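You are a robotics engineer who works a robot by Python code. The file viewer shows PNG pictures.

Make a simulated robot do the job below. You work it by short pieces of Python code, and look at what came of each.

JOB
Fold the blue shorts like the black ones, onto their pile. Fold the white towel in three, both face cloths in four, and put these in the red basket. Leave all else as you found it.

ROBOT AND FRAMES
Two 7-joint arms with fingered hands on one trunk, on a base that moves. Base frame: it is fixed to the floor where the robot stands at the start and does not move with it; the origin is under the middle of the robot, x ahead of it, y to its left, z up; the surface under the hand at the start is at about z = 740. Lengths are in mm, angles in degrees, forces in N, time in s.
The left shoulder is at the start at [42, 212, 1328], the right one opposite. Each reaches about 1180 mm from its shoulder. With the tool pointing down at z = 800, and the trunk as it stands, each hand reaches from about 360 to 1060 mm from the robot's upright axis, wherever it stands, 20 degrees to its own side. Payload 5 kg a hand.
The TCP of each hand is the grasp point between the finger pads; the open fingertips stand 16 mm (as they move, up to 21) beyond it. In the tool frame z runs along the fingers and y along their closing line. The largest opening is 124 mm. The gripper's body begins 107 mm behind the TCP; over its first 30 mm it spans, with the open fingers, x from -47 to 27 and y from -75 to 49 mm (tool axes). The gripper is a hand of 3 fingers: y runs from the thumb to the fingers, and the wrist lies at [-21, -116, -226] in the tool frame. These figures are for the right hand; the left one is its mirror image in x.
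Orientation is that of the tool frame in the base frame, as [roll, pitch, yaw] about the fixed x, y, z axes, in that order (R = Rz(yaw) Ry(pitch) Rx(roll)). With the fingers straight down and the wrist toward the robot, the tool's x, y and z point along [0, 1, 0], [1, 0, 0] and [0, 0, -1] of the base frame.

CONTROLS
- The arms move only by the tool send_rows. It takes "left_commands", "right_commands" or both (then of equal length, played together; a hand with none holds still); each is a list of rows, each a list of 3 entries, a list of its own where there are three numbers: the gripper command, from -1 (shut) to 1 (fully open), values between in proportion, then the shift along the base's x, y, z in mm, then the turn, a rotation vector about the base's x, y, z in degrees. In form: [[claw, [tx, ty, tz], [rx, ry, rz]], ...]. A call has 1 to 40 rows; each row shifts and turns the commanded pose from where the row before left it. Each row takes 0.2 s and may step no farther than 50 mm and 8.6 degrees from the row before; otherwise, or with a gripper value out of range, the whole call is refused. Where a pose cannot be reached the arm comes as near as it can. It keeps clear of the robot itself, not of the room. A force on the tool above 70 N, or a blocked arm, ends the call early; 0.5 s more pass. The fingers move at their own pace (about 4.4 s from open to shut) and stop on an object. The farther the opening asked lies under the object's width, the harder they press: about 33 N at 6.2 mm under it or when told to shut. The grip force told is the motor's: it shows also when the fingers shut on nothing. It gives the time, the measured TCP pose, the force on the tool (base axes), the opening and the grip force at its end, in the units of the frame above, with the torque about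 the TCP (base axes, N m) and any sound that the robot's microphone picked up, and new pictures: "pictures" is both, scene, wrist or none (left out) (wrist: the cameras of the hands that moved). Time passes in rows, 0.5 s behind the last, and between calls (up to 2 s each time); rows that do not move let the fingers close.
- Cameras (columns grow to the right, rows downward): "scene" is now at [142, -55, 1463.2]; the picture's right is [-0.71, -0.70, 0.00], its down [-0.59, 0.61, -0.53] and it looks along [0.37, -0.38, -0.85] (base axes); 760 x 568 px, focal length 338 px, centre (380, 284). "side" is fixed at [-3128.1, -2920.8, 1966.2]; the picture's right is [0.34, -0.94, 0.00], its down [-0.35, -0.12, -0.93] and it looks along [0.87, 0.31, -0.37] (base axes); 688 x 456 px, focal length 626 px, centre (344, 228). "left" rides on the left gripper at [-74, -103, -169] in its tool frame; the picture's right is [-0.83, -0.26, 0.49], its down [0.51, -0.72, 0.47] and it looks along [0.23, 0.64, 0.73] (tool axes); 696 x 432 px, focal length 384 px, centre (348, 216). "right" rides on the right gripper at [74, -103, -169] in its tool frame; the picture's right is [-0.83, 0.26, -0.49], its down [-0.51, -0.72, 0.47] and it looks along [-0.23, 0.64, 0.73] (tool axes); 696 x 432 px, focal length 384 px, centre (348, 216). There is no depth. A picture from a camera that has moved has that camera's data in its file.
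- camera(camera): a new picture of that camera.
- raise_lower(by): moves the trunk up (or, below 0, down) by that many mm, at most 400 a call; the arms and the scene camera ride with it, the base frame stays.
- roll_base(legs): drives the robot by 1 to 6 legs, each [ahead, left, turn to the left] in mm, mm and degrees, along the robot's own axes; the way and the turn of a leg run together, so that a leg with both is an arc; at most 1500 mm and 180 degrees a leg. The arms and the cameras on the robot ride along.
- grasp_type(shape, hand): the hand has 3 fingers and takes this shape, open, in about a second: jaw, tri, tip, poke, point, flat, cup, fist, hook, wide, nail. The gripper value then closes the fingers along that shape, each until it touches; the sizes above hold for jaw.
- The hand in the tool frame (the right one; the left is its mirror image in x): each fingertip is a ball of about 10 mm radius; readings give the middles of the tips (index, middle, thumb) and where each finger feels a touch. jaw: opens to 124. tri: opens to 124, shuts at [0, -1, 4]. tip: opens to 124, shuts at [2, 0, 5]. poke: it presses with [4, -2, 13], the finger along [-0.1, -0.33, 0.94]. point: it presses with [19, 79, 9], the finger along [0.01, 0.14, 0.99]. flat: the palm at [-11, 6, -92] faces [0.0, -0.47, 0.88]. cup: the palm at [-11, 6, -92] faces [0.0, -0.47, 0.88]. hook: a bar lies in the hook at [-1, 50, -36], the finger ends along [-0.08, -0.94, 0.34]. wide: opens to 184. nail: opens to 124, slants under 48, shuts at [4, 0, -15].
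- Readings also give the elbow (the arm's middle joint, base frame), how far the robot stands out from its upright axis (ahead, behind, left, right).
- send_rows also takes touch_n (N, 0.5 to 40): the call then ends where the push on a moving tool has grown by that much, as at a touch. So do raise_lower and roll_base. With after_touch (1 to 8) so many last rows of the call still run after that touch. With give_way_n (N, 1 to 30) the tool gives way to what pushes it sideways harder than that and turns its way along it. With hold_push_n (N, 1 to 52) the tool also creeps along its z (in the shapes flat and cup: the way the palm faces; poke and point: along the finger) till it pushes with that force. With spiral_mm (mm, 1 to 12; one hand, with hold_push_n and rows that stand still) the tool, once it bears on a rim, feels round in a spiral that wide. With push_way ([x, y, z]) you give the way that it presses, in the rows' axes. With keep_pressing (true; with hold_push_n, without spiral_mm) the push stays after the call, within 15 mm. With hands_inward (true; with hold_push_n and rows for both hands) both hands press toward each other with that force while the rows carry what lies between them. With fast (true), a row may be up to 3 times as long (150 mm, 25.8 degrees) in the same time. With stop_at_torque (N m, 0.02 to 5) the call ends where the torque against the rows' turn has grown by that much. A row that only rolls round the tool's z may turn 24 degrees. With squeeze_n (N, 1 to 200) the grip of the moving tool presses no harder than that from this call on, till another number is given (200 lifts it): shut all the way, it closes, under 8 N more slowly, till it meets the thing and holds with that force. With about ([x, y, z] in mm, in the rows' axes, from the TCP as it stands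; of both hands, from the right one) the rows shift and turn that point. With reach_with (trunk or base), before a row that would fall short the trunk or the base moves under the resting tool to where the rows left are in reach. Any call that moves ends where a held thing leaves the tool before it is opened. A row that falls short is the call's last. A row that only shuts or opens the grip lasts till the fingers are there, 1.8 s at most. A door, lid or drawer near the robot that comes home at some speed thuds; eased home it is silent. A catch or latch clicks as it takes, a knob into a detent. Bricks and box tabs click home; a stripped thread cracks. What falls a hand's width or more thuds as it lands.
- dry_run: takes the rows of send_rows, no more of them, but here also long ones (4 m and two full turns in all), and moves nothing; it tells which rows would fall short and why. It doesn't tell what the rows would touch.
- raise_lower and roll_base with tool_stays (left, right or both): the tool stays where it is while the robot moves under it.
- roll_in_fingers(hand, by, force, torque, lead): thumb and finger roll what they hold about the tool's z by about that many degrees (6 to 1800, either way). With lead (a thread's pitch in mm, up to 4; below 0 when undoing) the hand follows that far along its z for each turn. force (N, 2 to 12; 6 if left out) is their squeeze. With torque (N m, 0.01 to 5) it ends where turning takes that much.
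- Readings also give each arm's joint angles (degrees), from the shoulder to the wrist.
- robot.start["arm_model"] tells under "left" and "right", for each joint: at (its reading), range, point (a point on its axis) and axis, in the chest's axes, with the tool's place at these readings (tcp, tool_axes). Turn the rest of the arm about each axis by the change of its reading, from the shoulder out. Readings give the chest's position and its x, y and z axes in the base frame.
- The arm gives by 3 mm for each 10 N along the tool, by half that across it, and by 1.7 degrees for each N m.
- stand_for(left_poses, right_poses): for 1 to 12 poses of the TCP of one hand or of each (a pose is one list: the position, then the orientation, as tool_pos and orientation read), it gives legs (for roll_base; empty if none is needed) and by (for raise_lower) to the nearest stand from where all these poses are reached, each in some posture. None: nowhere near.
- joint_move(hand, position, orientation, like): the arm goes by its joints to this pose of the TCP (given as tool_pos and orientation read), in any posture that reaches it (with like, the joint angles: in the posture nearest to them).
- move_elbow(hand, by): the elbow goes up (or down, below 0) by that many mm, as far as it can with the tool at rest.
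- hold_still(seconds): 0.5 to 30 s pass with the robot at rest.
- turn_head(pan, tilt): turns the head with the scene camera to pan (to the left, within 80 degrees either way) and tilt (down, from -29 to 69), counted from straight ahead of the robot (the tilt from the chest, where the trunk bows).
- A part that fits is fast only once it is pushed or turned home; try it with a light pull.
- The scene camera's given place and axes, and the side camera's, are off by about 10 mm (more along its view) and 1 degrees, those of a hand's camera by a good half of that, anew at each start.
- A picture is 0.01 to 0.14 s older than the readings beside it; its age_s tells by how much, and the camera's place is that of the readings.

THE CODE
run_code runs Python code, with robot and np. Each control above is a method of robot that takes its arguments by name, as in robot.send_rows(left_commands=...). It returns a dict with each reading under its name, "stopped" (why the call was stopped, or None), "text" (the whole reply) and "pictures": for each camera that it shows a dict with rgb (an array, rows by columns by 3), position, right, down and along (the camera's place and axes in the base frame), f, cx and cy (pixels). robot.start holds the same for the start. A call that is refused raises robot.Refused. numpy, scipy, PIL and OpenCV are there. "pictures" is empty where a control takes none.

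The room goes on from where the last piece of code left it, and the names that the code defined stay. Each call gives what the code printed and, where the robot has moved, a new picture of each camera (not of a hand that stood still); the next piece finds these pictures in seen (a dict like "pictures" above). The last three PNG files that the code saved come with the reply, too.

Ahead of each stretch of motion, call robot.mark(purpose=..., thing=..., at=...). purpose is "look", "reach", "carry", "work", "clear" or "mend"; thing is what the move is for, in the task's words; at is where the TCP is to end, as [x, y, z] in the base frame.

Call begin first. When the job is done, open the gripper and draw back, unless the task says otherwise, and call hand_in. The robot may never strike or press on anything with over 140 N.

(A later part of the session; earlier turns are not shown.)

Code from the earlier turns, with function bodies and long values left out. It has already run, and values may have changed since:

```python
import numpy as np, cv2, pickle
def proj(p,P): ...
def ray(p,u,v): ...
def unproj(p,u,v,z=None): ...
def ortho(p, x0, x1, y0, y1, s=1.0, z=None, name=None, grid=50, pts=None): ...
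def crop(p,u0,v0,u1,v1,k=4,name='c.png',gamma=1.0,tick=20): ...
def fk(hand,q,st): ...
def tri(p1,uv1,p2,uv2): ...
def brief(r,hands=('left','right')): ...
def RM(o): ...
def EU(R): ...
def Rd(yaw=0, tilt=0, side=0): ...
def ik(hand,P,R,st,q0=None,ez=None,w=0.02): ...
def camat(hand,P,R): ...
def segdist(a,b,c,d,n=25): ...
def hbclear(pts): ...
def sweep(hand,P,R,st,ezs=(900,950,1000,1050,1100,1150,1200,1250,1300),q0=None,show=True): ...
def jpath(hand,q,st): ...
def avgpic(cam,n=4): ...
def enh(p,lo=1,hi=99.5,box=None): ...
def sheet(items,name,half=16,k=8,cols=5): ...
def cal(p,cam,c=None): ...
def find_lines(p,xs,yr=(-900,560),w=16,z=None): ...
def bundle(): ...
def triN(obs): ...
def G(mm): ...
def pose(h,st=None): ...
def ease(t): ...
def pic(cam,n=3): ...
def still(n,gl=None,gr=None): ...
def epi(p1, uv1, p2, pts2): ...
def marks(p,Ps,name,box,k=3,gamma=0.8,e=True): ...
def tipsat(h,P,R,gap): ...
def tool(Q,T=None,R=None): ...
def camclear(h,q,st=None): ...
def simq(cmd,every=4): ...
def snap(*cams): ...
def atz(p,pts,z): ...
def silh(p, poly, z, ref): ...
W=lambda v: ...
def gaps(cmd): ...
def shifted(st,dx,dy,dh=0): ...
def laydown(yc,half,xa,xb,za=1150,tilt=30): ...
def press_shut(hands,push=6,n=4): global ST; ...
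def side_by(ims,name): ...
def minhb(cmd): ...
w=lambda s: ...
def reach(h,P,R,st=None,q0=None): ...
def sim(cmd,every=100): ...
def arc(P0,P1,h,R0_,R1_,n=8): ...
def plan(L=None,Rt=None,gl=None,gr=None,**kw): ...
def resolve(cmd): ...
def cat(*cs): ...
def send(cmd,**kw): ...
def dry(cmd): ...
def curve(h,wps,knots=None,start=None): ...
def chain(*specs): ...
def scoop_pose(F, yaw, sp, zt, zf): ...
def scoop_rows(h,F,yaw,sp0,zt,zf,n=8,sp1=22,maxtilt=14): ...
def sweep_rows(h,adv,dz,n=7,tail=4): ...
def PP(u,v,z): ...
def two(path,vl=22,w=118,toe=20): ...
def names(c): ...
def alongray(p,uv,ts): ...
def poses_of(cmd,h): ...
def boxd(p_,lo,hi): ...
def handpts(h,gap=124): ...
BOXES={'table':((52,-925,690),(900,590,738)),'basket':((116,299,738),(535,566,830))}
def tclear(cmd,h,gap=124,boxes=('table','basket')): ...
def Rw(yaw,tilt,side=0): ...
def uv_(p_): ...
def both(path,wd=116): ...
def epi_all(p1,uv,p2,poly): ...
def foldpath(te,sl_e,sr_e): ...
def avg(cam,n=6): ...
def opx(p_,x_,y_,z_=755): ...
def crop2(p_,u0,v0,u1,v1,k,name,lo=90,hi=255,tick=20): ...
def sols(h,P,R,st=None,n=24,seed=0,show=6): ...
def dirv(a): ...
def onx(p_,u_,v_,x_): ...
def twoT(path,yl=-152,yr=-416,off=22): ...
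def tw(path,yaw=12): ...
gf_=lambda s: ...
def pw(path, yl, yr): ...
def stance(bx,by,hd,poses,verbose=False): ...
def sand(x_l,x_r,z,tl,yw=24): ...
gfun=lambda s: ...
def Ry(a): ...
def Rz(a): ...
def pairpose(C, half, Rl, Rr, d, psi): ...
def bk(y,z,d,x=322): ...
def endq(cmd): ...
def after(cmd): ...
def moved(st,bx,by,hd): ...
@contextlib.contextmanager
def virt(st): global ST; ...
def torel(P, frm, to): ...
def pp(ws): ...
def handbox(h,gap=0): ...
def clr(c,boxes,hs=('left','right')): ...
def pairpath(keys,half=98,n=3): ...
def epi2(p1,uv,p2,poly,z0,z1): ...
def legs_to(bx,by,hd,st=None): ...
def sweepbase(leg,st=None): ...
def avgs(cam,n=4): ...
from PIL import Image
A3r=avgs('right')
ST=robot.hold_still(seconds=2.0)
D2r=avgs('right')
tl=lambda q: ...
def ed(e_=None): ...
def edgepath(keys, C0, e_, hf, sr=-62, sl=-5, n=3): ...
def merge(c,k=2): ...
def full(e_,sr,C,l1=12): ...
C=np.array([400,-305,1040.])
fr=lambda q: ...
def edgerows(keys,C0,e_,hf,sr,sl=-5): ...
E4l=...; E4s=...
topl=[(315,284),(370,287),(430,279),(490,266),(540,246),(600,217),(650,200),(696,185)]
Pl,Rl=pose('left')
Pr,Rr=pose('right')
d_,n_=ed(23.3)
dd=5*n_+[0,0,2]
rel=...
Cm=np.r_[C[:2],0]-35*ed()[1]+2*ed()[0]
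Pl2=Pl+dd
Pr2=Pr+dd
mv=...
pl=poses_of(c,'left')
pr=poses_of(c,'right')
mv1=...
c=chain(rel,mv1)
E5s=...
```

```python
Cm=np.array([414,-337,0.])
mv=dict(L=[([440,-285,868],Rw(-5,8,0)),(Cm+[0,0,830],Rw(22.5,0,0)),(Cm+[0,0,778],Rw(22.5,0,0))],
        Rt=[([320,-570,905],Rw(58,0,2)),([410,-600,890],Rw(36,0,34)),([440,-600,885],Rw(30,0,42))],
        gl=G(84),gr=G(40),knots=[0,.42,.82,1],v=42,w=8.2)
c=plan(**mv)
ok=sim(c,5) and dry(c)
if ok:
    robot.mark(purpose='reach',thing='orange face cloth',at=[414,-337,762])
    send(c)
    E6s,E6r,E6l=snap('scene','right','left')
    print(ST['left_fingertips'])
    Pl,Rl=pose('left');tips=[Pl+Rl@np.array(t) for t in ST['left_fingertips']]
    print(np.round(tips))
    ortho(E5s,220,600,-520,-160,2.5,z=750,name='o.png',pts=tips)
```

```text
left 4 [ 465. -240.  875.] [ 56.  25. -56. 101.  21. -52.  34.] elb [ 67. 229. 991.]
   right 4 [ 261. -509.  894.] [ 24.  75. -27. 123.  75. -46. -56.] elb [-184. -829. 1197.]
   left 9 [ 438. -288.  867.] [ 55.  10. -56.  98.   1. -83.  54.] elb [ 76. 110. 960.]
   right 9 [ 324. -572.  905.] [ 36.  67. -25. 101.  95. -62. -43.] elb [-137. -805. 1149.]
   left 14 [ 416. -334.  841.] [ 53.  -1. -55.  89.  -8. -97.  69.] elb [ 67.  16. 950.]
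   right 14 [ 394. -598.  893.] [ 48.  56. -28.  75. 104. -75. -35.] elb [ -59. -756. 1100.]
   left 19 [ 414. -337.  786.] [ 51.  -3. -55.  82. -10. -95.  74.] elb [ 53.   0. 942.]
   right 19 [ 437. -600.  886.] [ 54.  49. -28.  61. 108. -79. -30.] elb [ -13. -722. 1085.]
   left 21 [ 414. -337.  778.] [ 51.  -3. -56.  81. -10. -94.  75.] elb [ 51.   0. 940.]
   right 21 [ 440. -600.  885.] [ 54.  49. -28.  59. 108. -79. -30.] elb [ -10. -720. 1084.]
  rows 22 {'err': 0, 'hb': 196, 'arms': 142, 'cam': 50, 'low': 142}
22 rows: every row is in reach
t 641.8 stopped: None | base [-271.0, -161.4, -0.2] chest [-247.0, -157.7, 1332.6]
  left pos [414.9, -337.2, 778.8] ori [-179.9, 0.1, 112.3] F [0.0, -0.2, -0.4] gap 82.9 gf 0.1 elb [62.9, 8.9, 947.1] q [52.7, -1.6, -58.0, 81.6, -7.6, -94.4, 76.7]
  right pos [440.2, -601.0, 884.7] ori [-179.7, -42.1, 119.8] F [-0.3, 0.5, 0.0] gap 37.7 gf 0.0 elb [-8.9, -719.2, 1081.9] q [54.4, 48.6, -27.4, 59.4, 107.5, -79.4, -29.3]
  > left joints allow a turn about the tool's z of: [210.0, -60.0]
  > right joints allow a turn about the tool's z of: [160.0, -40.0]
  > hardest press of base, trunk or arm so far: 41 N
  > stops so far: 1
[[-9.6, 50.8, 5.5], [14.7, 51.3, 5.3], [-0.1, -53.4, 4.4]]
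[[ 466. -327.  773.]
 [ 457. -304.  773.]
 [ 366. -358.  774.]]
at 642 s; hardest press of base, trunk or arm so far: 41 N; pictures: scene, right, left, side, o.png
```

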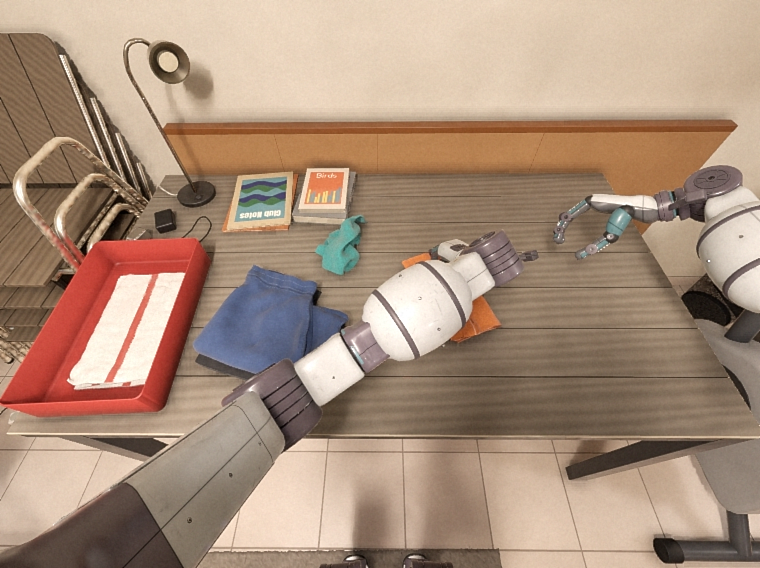

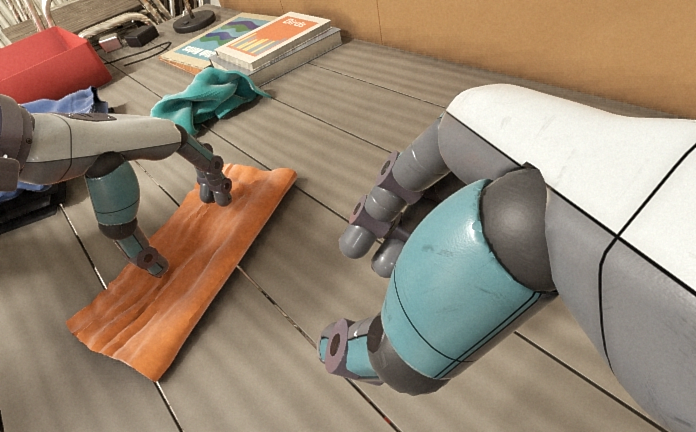

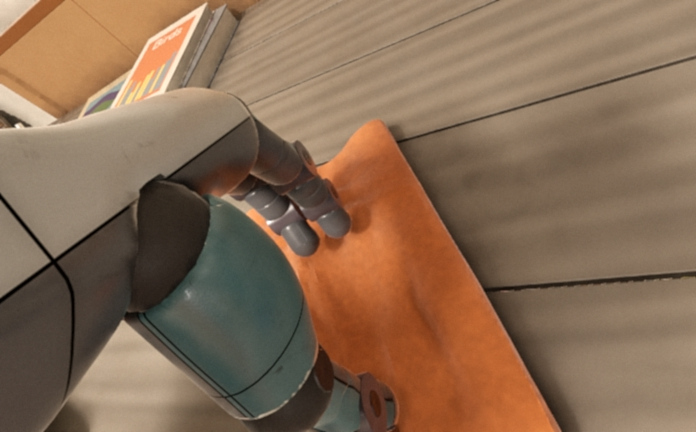

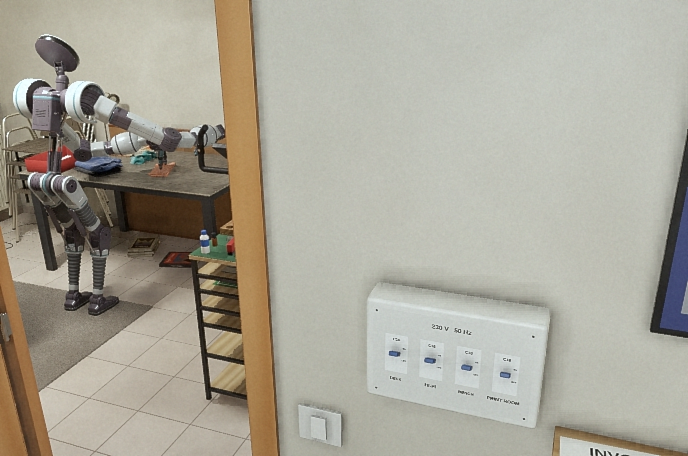

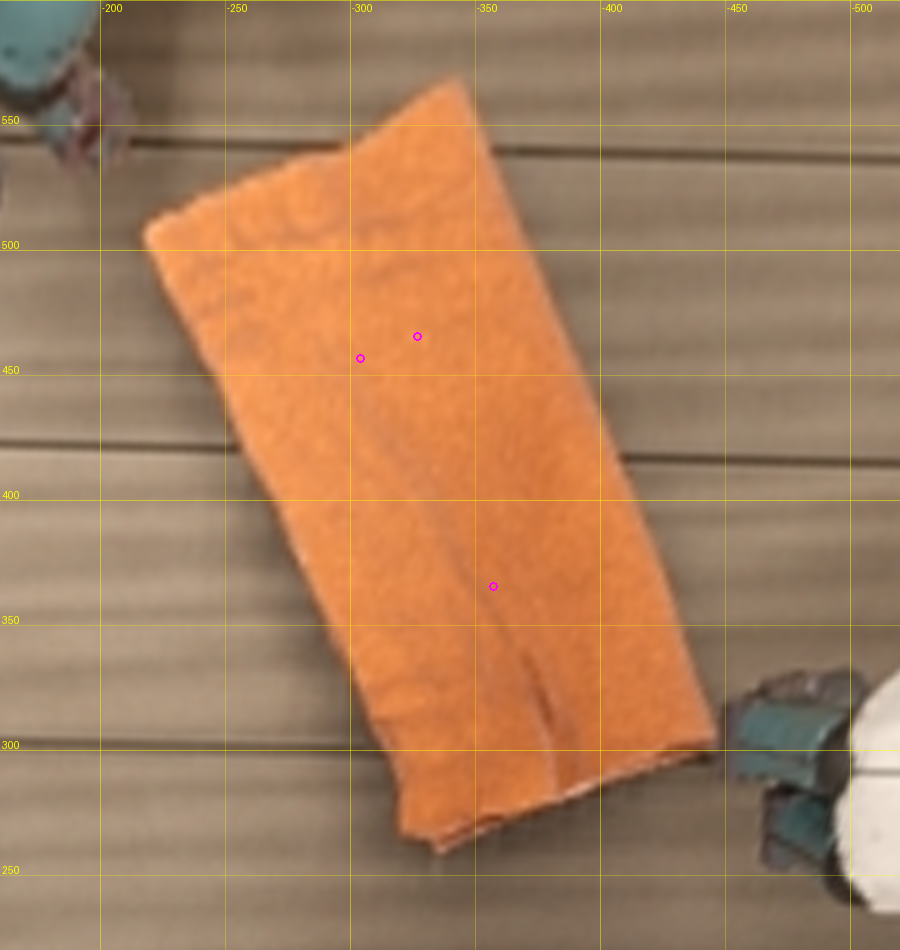

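```python
robot.mark(purpose='work',thing='orange face cloth',at=[414,-337,762])
press_shut(['left'],7,n=6)
E7s,E7r,E7l=snap('scene','right','left')
crop(E7r,40,120,340,400,k=4,name='r.png')
```

```text
t 647.7 stopped: None | base [-271.0, -161.4, -0.2] chest [-247.6, -157.4, 1332.4]
  left pos [415.1, -337.7, 759.3] ori [-179.9, 0.3, 112.4] F [1.5, -0.5, 8.5] gap 0.0 gf 33.0 elb [57.0, 6.8, 941.9] q [51.8, -1.8, -58.0, 79.7, -8.3, -92.1, 77.4]
  > left joints allow a turn about the tool's z of: [190.0, -60.0]
  > hardest press of base, trunk or arm so far: 41 N
  > stops so far: 1
  tips [[-8.6, 2.3, 5.1], [10.6, 2.9, 4.0], [0.4, -20.4, 3.8]]
at 648 s; hardest press of base, trunk or arm so far: 41 N; pictures: scene, left, side, r.png
```

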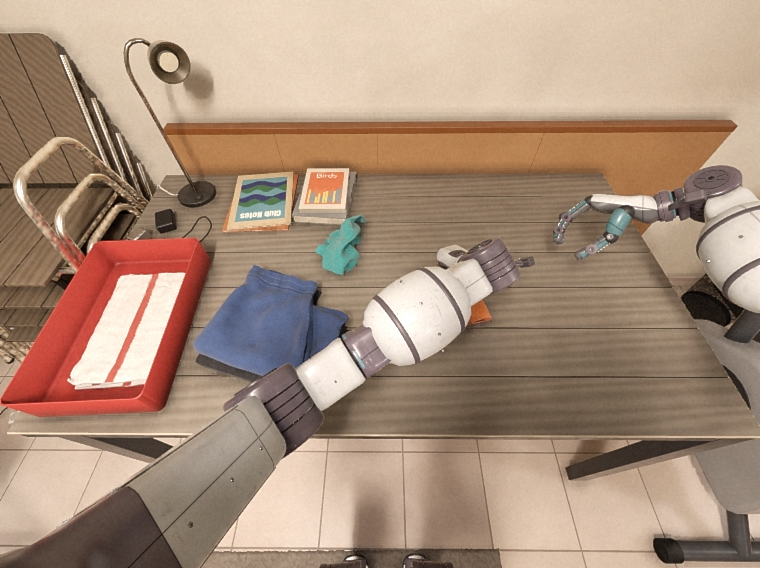

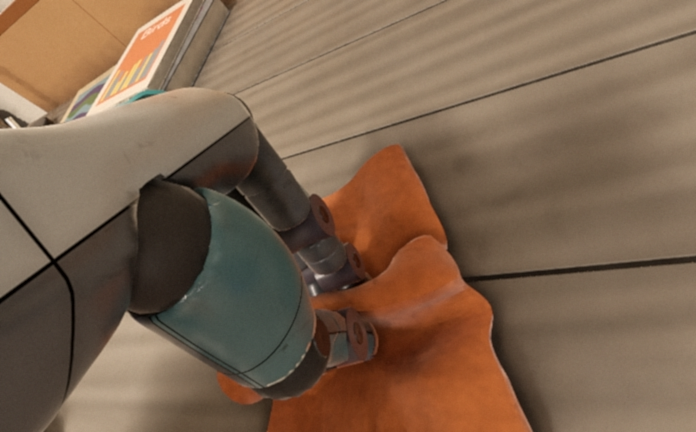

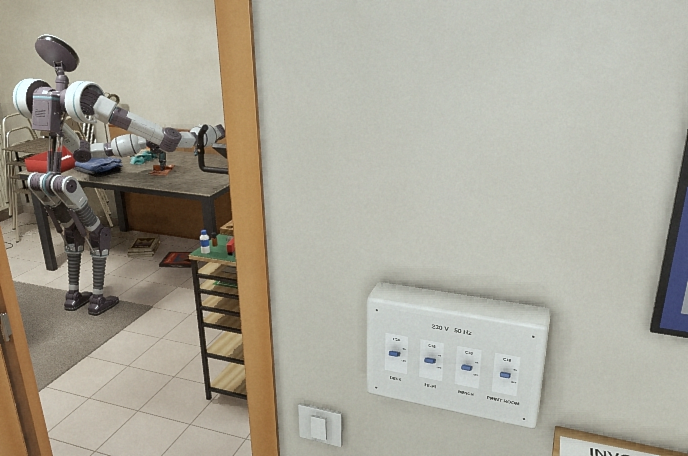

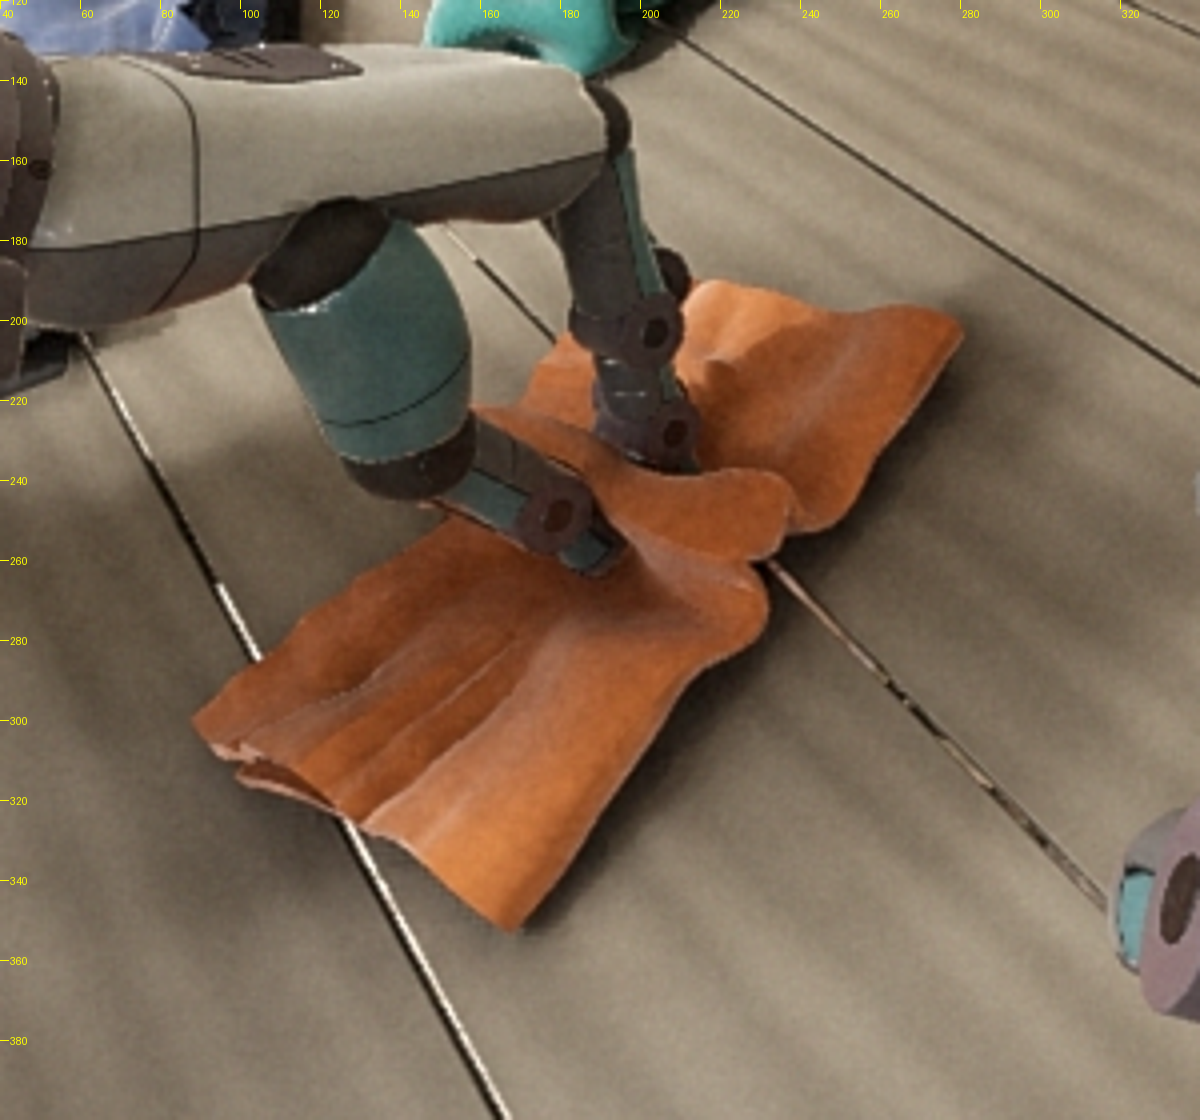

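```python
robot.mark(purpose='carry',thing='orange face cloth',at=[415,-300,930])
c=plan(L=[([415,-335,850],Rw(22,0,0)),([415,-300,930],Rw(16,5,0))],v=30)
if sim(c): send(c);print(ST['left_fingertips'])
E8s,E8r,E8l=snap('scene','right','left')
crop(E8r,100,0,400,280,k=4,name='r.png',gamma=.8)
```

```text
left 8 [ 415. -300.  930.] [  58.    3.  -56.   99.   -5. -105.   67.] elb [ 99.  50. 975.]
  rows 9 {'err': 0, 'hb': 285, 'arms': 147, 'cam': 72, 'low': 139}
t 650.0 stopped: None | base [-271.0, -161.4, -0.2] chest [-246.3, -157.7, 1332.1]
  left pos [414.8, -299.1, 926.9] ori [174.9, 0.1, 106.1] F [-0.1, 0.1, -0.8] gap 0.0 gf 33.5 elb [96.0, 50.0, 971.1] q [57.6, 3.3, -55.5, 99.0, -5.3, -104.6, 66.9]
  > left joints allow a turn about the tool's z of: [250.0, -20.0]
  > hardest press of base, trunk or arm so far: 41 N
  > stops so far: 1
[[-8.6, 2.3, 5.1], [12.7, 3.0, 4.6], [0.4, -20.4, 3.8]]
at 651 s; hardest press of base, trunk or arm so far: 41 N; pictures: scene, left, side, r.png
```

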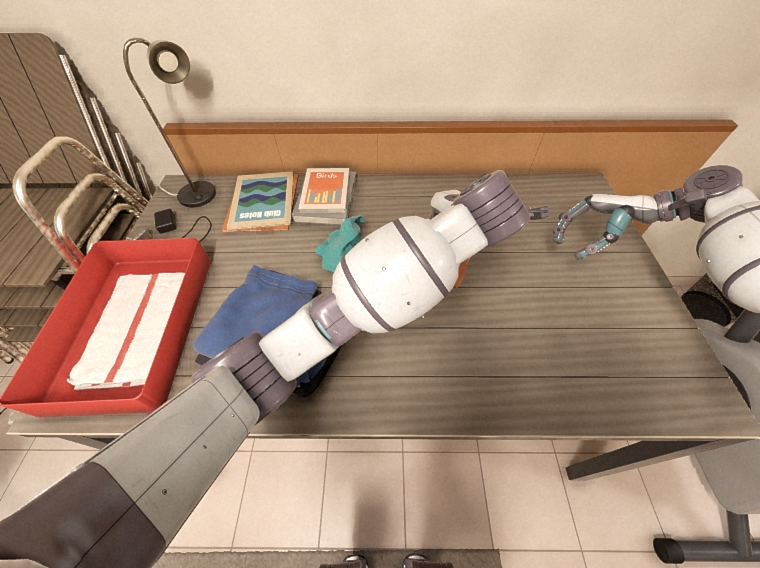

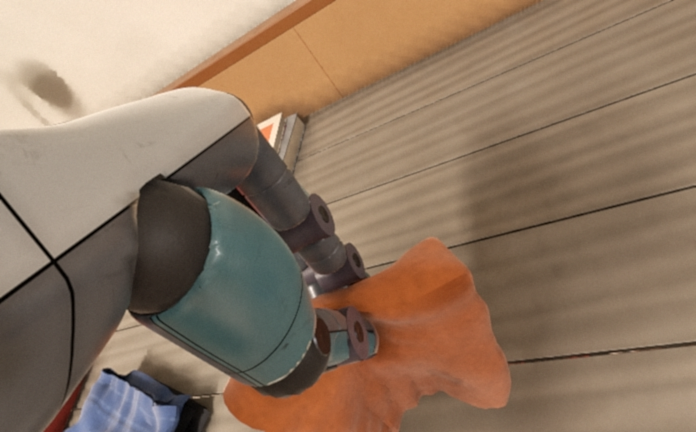

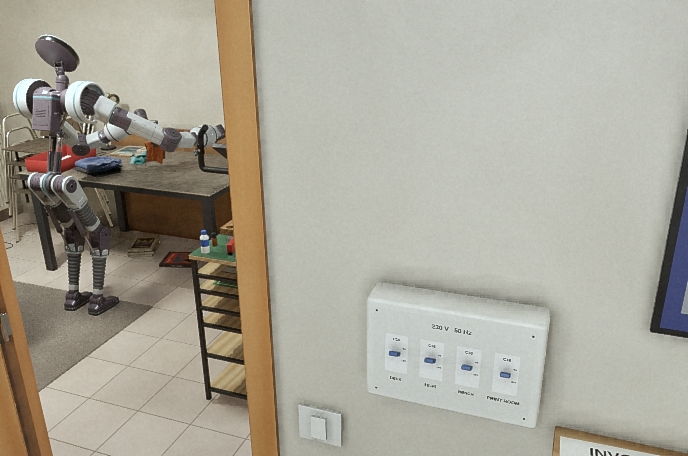

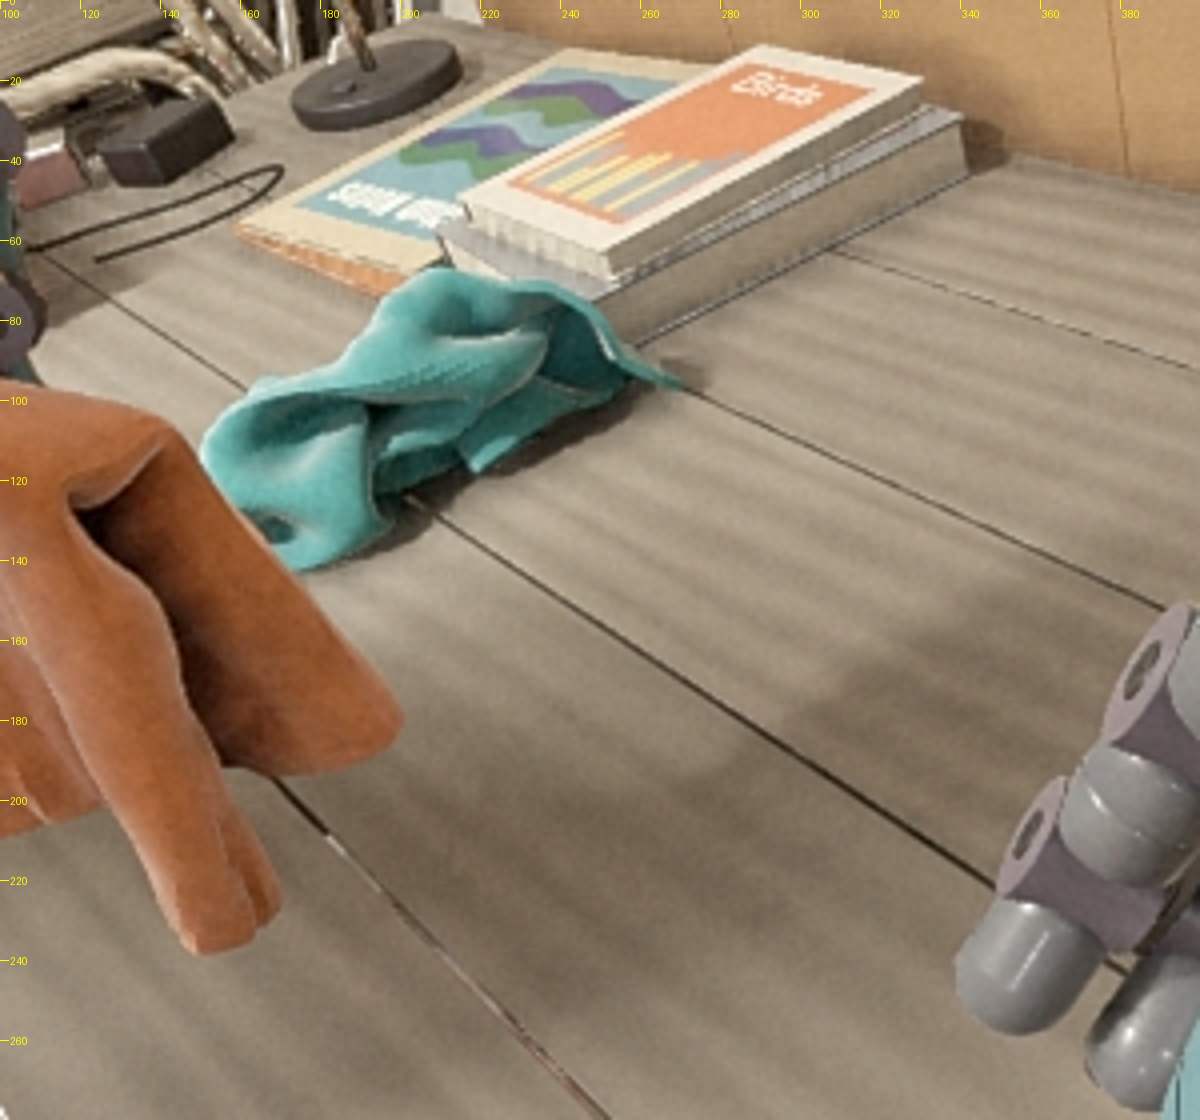

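```python
E8r=avgs('right');E8l=avgs('left')
crop(E8r,0,40,240,280,k=5,name='r.png',gamma=.7)
crop(E8l,200,210,540,432,k=4,name='l.png',gamma=.8)
sd=[robot.camera(camera='side')['pictures']['side'] for _ in range(4)]
E8d=dict(sd[0]);E8d['rgb']=np.mean([p_['rgb'] for p_ in sd],0).astype('u1')
I=crop(E8d,130,125,180,175,k=16,name='c.png',tick=10,gamma=.7)
print('near-right bottom',triN([(E8r,(150,237)),(E8l,(490,408))]))
```

```text
near-right bottom (array([ 377.7, -340.1,  806.7]), [[0.6, -0.6], [0.5, 1.5]])
at 652 s; hardest press of base, trunk or arm so far: 41 N; pictures: r.png, l.png, c.png
```

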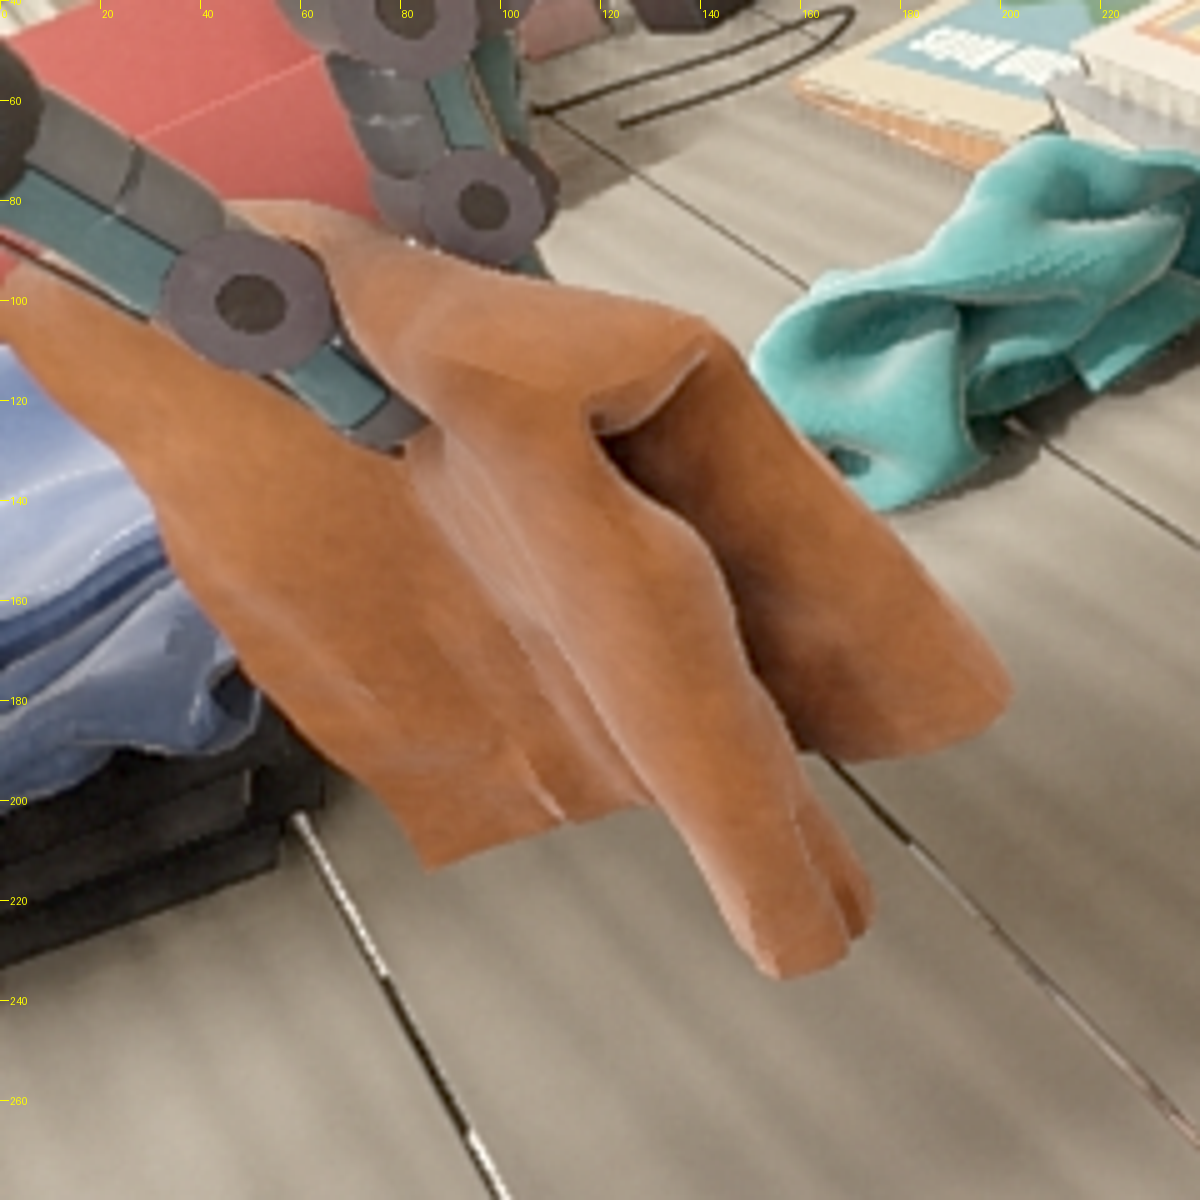

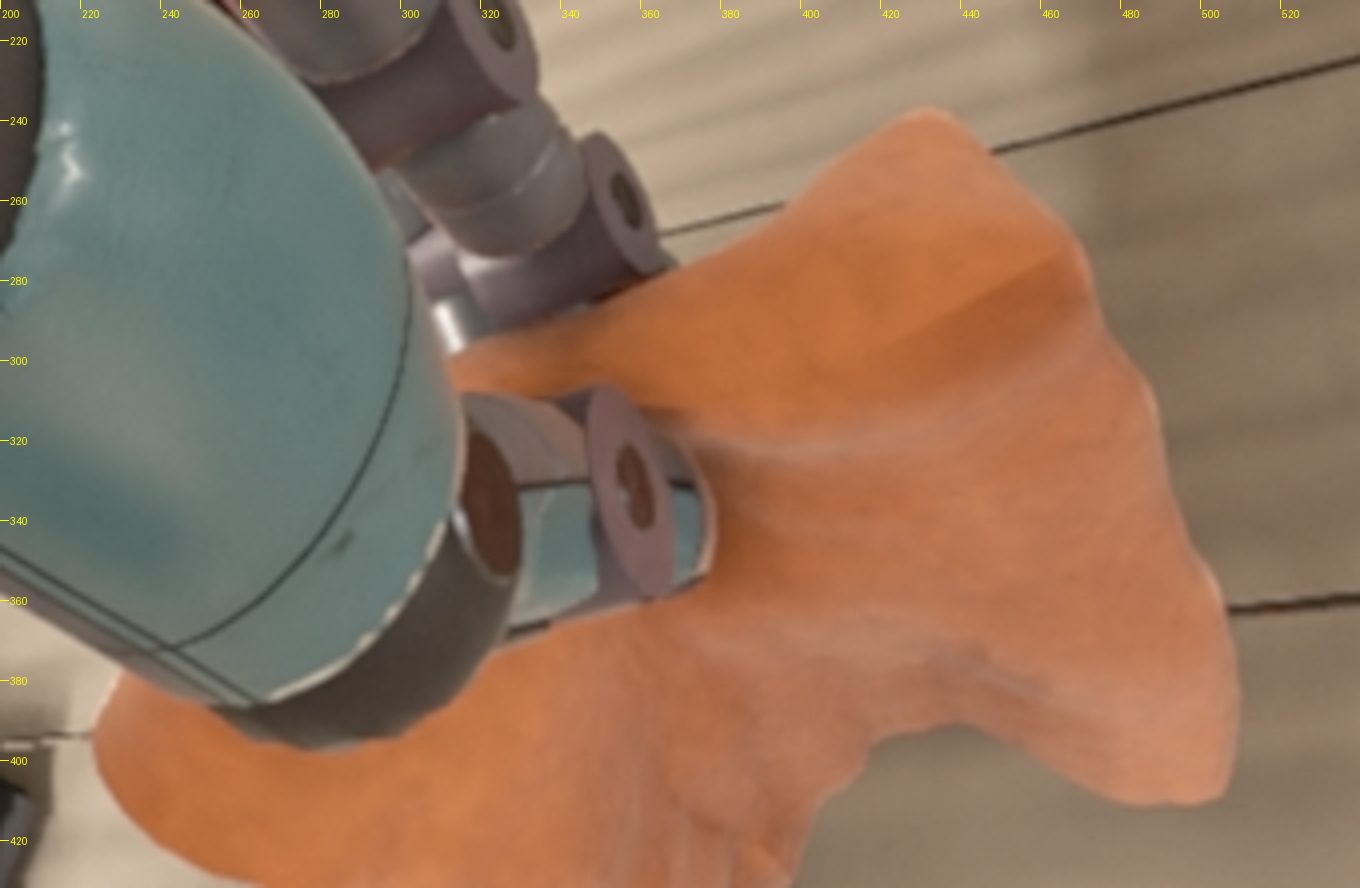

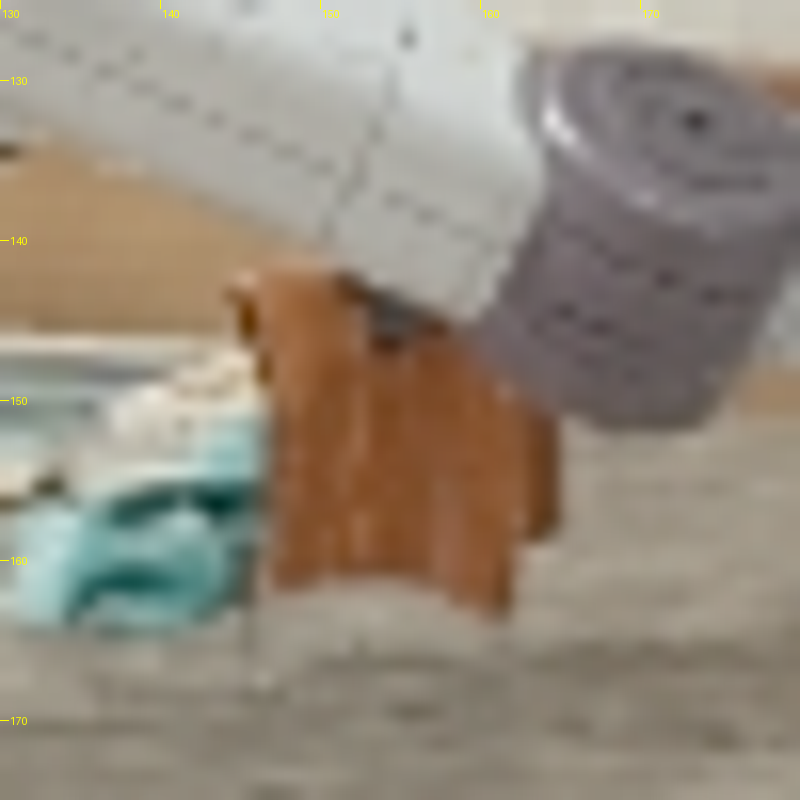

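```python
print(BOXES)
a=crop(E8r,140,55,280,150,k=7,name='r.png',gamma=.8,tick=10)
b=crop(A3r,35,0,275,110,k=5,name='r.png',gamma=.6,tick=10)
side_by([a,b],'r.png')
a=crop(avgs('scene'),305,205,375,285,k=10,name='c.png',gamma=.8,tick=10)
b=crop(D2r,10,245,200,365,k=6,name='c.png',gamma=.8,tick=10)
c_=crop(E5s,305,205,375,285,k=10,name='c.png',gamma=.8,tick=10)
d2=crop(E6s,305,205,375,285,k=10,name='c.png',gamma=.8,tick=10)
side_by([d2,b],'c.png')
```

```text
{'table': ((52, -925, 690), (900, 590, 738)), 'basket': ((116, 299, 738), (535, 566, 830)), 'towel': ((22, -428, 714), (200, -128, 766)), 'wallR': ((112, 300, 738), (535, 316, 830)), 'wallL': ((112, 570, 738), (535, 586, 830)), 'wallN': ((108, 300, 738), (120, 586, 830)), 'wallF': ((526, 300, 738), (538, 586, 830)), 'pile': ((145, -78, 738), (475, 260, 812))}
at 652 s; hardest press of base, trunk or arm so far: 41 N; pictures: c.png
```

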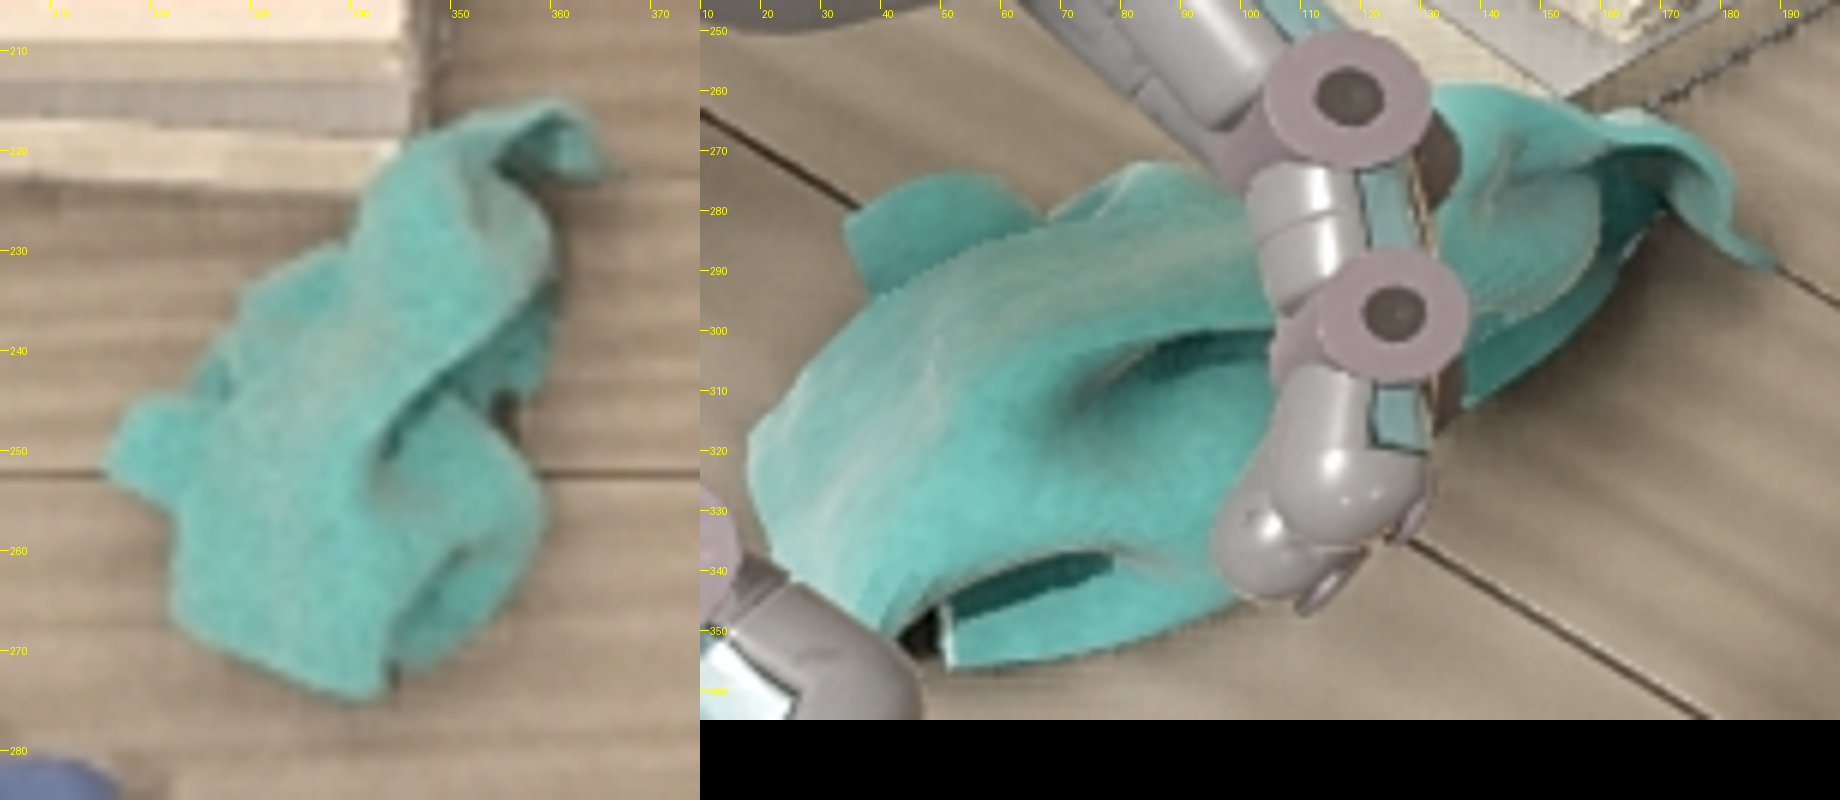

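```python
a=crop(E8r,215,55,285,115,k=11,name='r.png',gamma=.7,tick=10)
b=crop(A3r,195,20,275,110,k=8,name='r.png',gamma=.55,tick=10)
side_by([a,b],'r.png')
a=crop(E6s,340,205,375,235,k=22,name='c.png',gamma=.8,tick=5)
b=crop(D2r,140,250,200,305,k=12,name='c.png',gamma=.7,tick=10)
side_by([a,b],'c.png')
print('tip',triN([(E8r,(269.5,97)),(A3r,(252,103)),(D2r,(189,290)),(E6s,(366,222.7))]))
```

```text
tip (array([ 666.6, -119.3,  752.5]), [[-0.1, 2.8], [-0.3, -0.7], [-0.4, -1.5], [0.5, -0.8]])
at 652 s; hardest press of base, trunk or arm so far: 41 N; pictures: r.png, c.png
```

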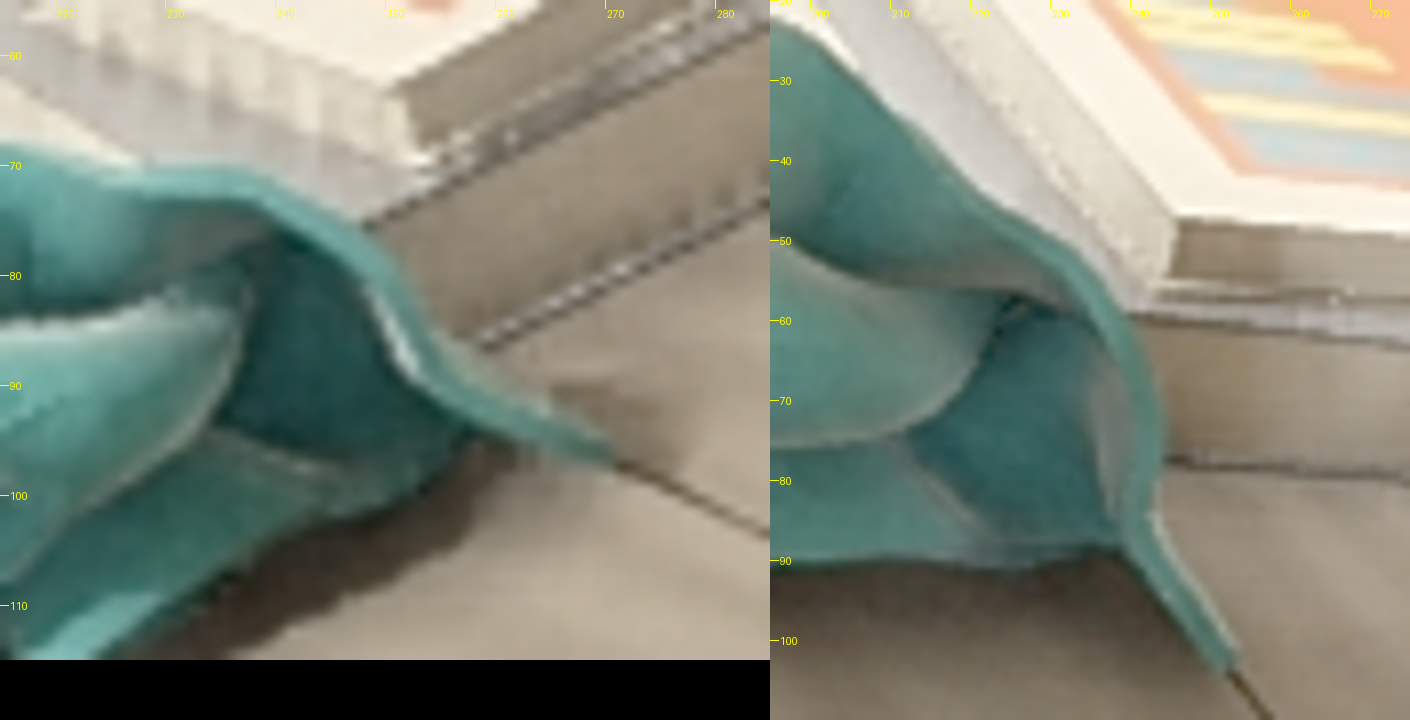

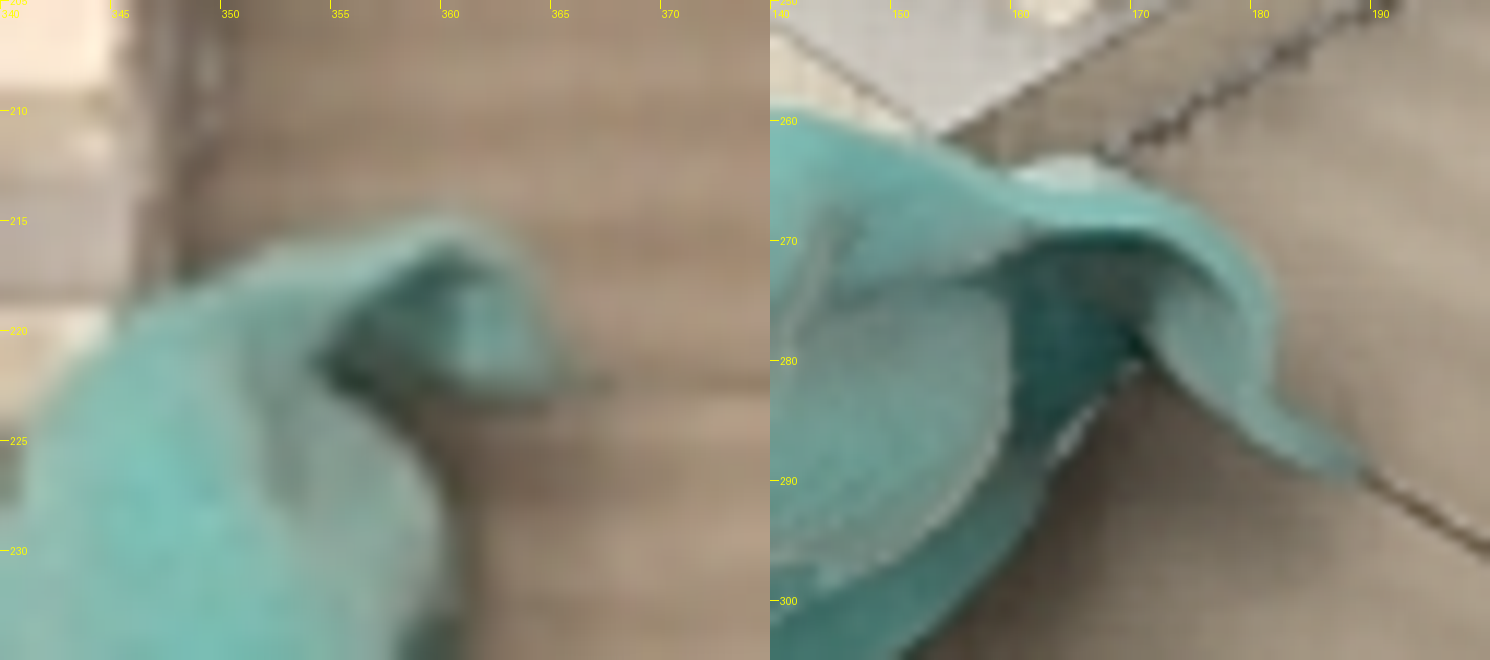

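```python
BOXES['towel']=((170,350,738),(472,532,765))
BOXES['books']=((690,-62,738),(900,130,800))
BOXES['teal']=((465,-110,738),(680,25,792))
BX={k:BOXES[k] for k in ('table','wallR','wallL','wallN','wallF','pile','towel','books')}
c=plan(L=[([410,-130,975],Rw(10,12,0)),([425,170,990],Rw(4,18,0)),([465,400,975],Rw(2,20,0)),([470,437,925],Rw(2,22,0))],
       Rt=[([455,-580,885],Rw(29,0,42)),([540,-430,870],Rw(20,0,48)),([630,-260,825],Rw(8,0,54)),([655,-185,800],Rw(4,0,56))],knots=[0,.22,.56,.87,1],v=46)
ok=sim(c,5) and dry(c)
clr(c,BX)
```

```text
left 4 [ 412. -231.  952.] [  57.   11.  -53.  108.   -3. -104.   63.] elb [ 90. 116. 970.]
   right 4 [ 444. -596.  885.] [ 54.  48. -27.  60. 107. -79. -29.] elb [  -8. -718. 1080.]
   left 9 [412. -37. 982.] [ 51.  34. -43. 123.   7. -92.  57.] elb [ 21. 300. 997.]
   right 9 [ 474. -549.  883.] [ 55.  45. -28.  61. 106. -74. -23.] elb [   7. -699. 1069.]
   left 14 [426. 181. 990.] [ 39.  60. -28. 121.  23. -63.  52.] elb [-101.  458. 1100.]
   right 14 [ 544. -423.  869.] [ 58.  36. -31.  59. 101. -64. -13.] elb [  54. -635. 1043.]
   left 19 [461. 376. 979.] [ 35.  74. -26. 103.  40. -36.  40.] elb [-150.  509. 1195.]
   right 19 [ 618. -288.  833.] [ 61.  23. -34.  51.  96. -51.  -7.] elb [ 101. -541. 1022.]
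   left 24 [470. 435. 932.] [ 33.  73. -28.  94.  43. -25.  35.] elb [-153.  507. 1186.]
   right 24 [ 653. -194.  803.] [ 63.  14. -35.  42.  94. -42.  -7.] elb [ 127. -465. 1018.]
   left 26 [470. 437. 925.] [ 33.  73. -28.  93.  43. -24.  35.] elb [-153.  506. 1182.]
   right 26 [ 655. -185.  800.] [ 63.  13. -35.  41.  94. -41.  -7.] elb [ 129. -457. 1018.]
  rows 27 {'err': 0, 'hb': 285, 'arms': 247, 'cam': 51, 'low': 112}
27 rows: every row is in reach
  left [175, 178, 183, 190, 182, 170, 159, 153, 151, 154, 157, 159, 160, 161, 161, 159, 145, 139, 139, 144, 142, 133, 121, 109, 101, 96, 94] (94, 'wallF', (-9, 10, 4))
  right [121, 122, 122, 122, 122, 122, 122, 122, 122, 120, 118, 115, 112, 109, 105, 100, 94, 86, 78, 69, 61, 54, 47, 42, 39, 36, 35] (35, 'table', (-16, 30, 4))
at 652 s; hardest press of base, trunk or arm so far: 41 N; pictures: scene, side
```

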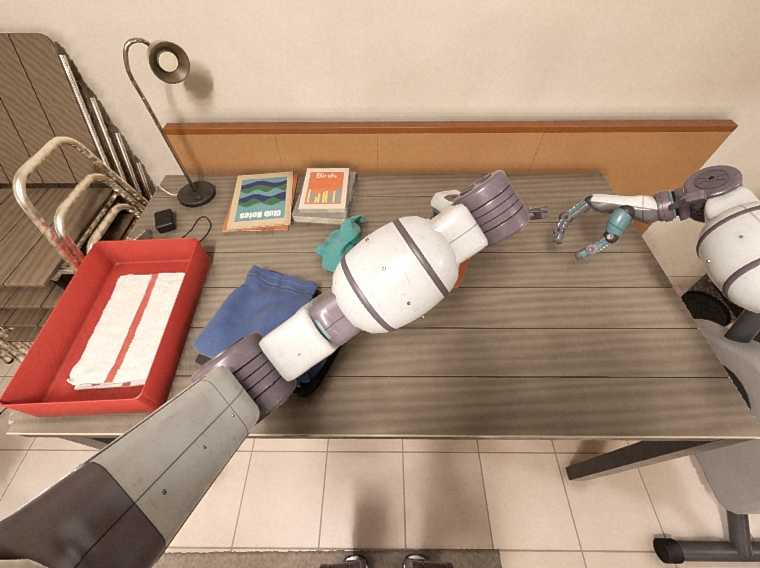

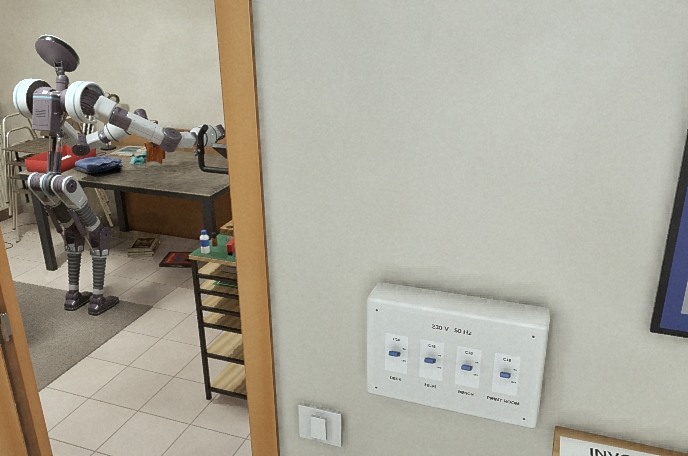

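```python
c=plan(L=[([410,-130,975],Rw(10,12,0)),([420,170,990],Rw(4,18,0)),([452,400,975],Rw(2,20,0)),([456,437,920],Rw(2,22,0))],
       Rt=[([455,-580,885],Rw(29,0,42)),([540,-430,870],Rw(20,0,48)),([630,-260,825],Rw(8,0,54)),([655,-185,800],Rw(4,0,56))],knots=[0,.22,.56,.87,1],v=46)
if sim(c):
    robot.mark(purpose='carry',thing='orange face cloth',at=[456,437,920])
    send(c);print(ST['left_fingertips'])
    F1s,F1r,F1l=snap('scene','right','left')
    crop(F1s,40,190,240,420,k=4,name='c.png')
    Image.fromarray(F1l['rgb']).resize((1392,864),Image.LANCZOS).save('l.png')
```

```text
left 26 [456. 437. 920.] [ 30.  74. -27.  95.  40. -23.  39.] elb [-163.  510. 1191.]
   right 26 [ 655. -185.  800.] [ 63.  13. -35.  41.  94. -41.  -7.] elb [ 129. -457. 1018.]
  rows 27 {'err': 0, 'hb': 285, 'arms': 247, 'cam': 51, 'low': 112}
t 657.6 stopped: None | base [-271.0, -161.4, -0.2] chest [-246.7, -157.6, 1332.6]
  left pos [455.7, 436.9, 919.9] ori [157.9, -0.4, 92.3] F [0.1, -0.3, -0.8] gap 0.0 gf 32.8 elb [-163.8, 509.2, 1188.0] q [29.0, 73.9, -25.9, 95.2, 38.6, -23.3, 39.2]
  right pos [655.4, -185.1, 800.7] ori [179.3, -55.8, 94.7] F [-0.2, 0.5, 0.4] gap 37.7 gf 0.1 elb [128.0, -454.0, 1016.9] q [63.2, 12.3, -33.3, 41.1, 93.3, -41.6, -7.6]
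  > left joints allow a turn about the tool's z of: [10.0, -130.0]
  > right joints allow a turn about the tool's z of: [90.0, -20.0]
  > hardest press of base, trunk or arm so far: 41 N
  > stops so far: 1
[[-9.3, 4.0, 5.2], [12.7, 3.0, 4.6], [-0.7, -19.8, 3.6]]
at 658 s; hardest press of base, trunk or arm so far: 41 N; pictures: scene, right, left, side, c.png, l.png
```

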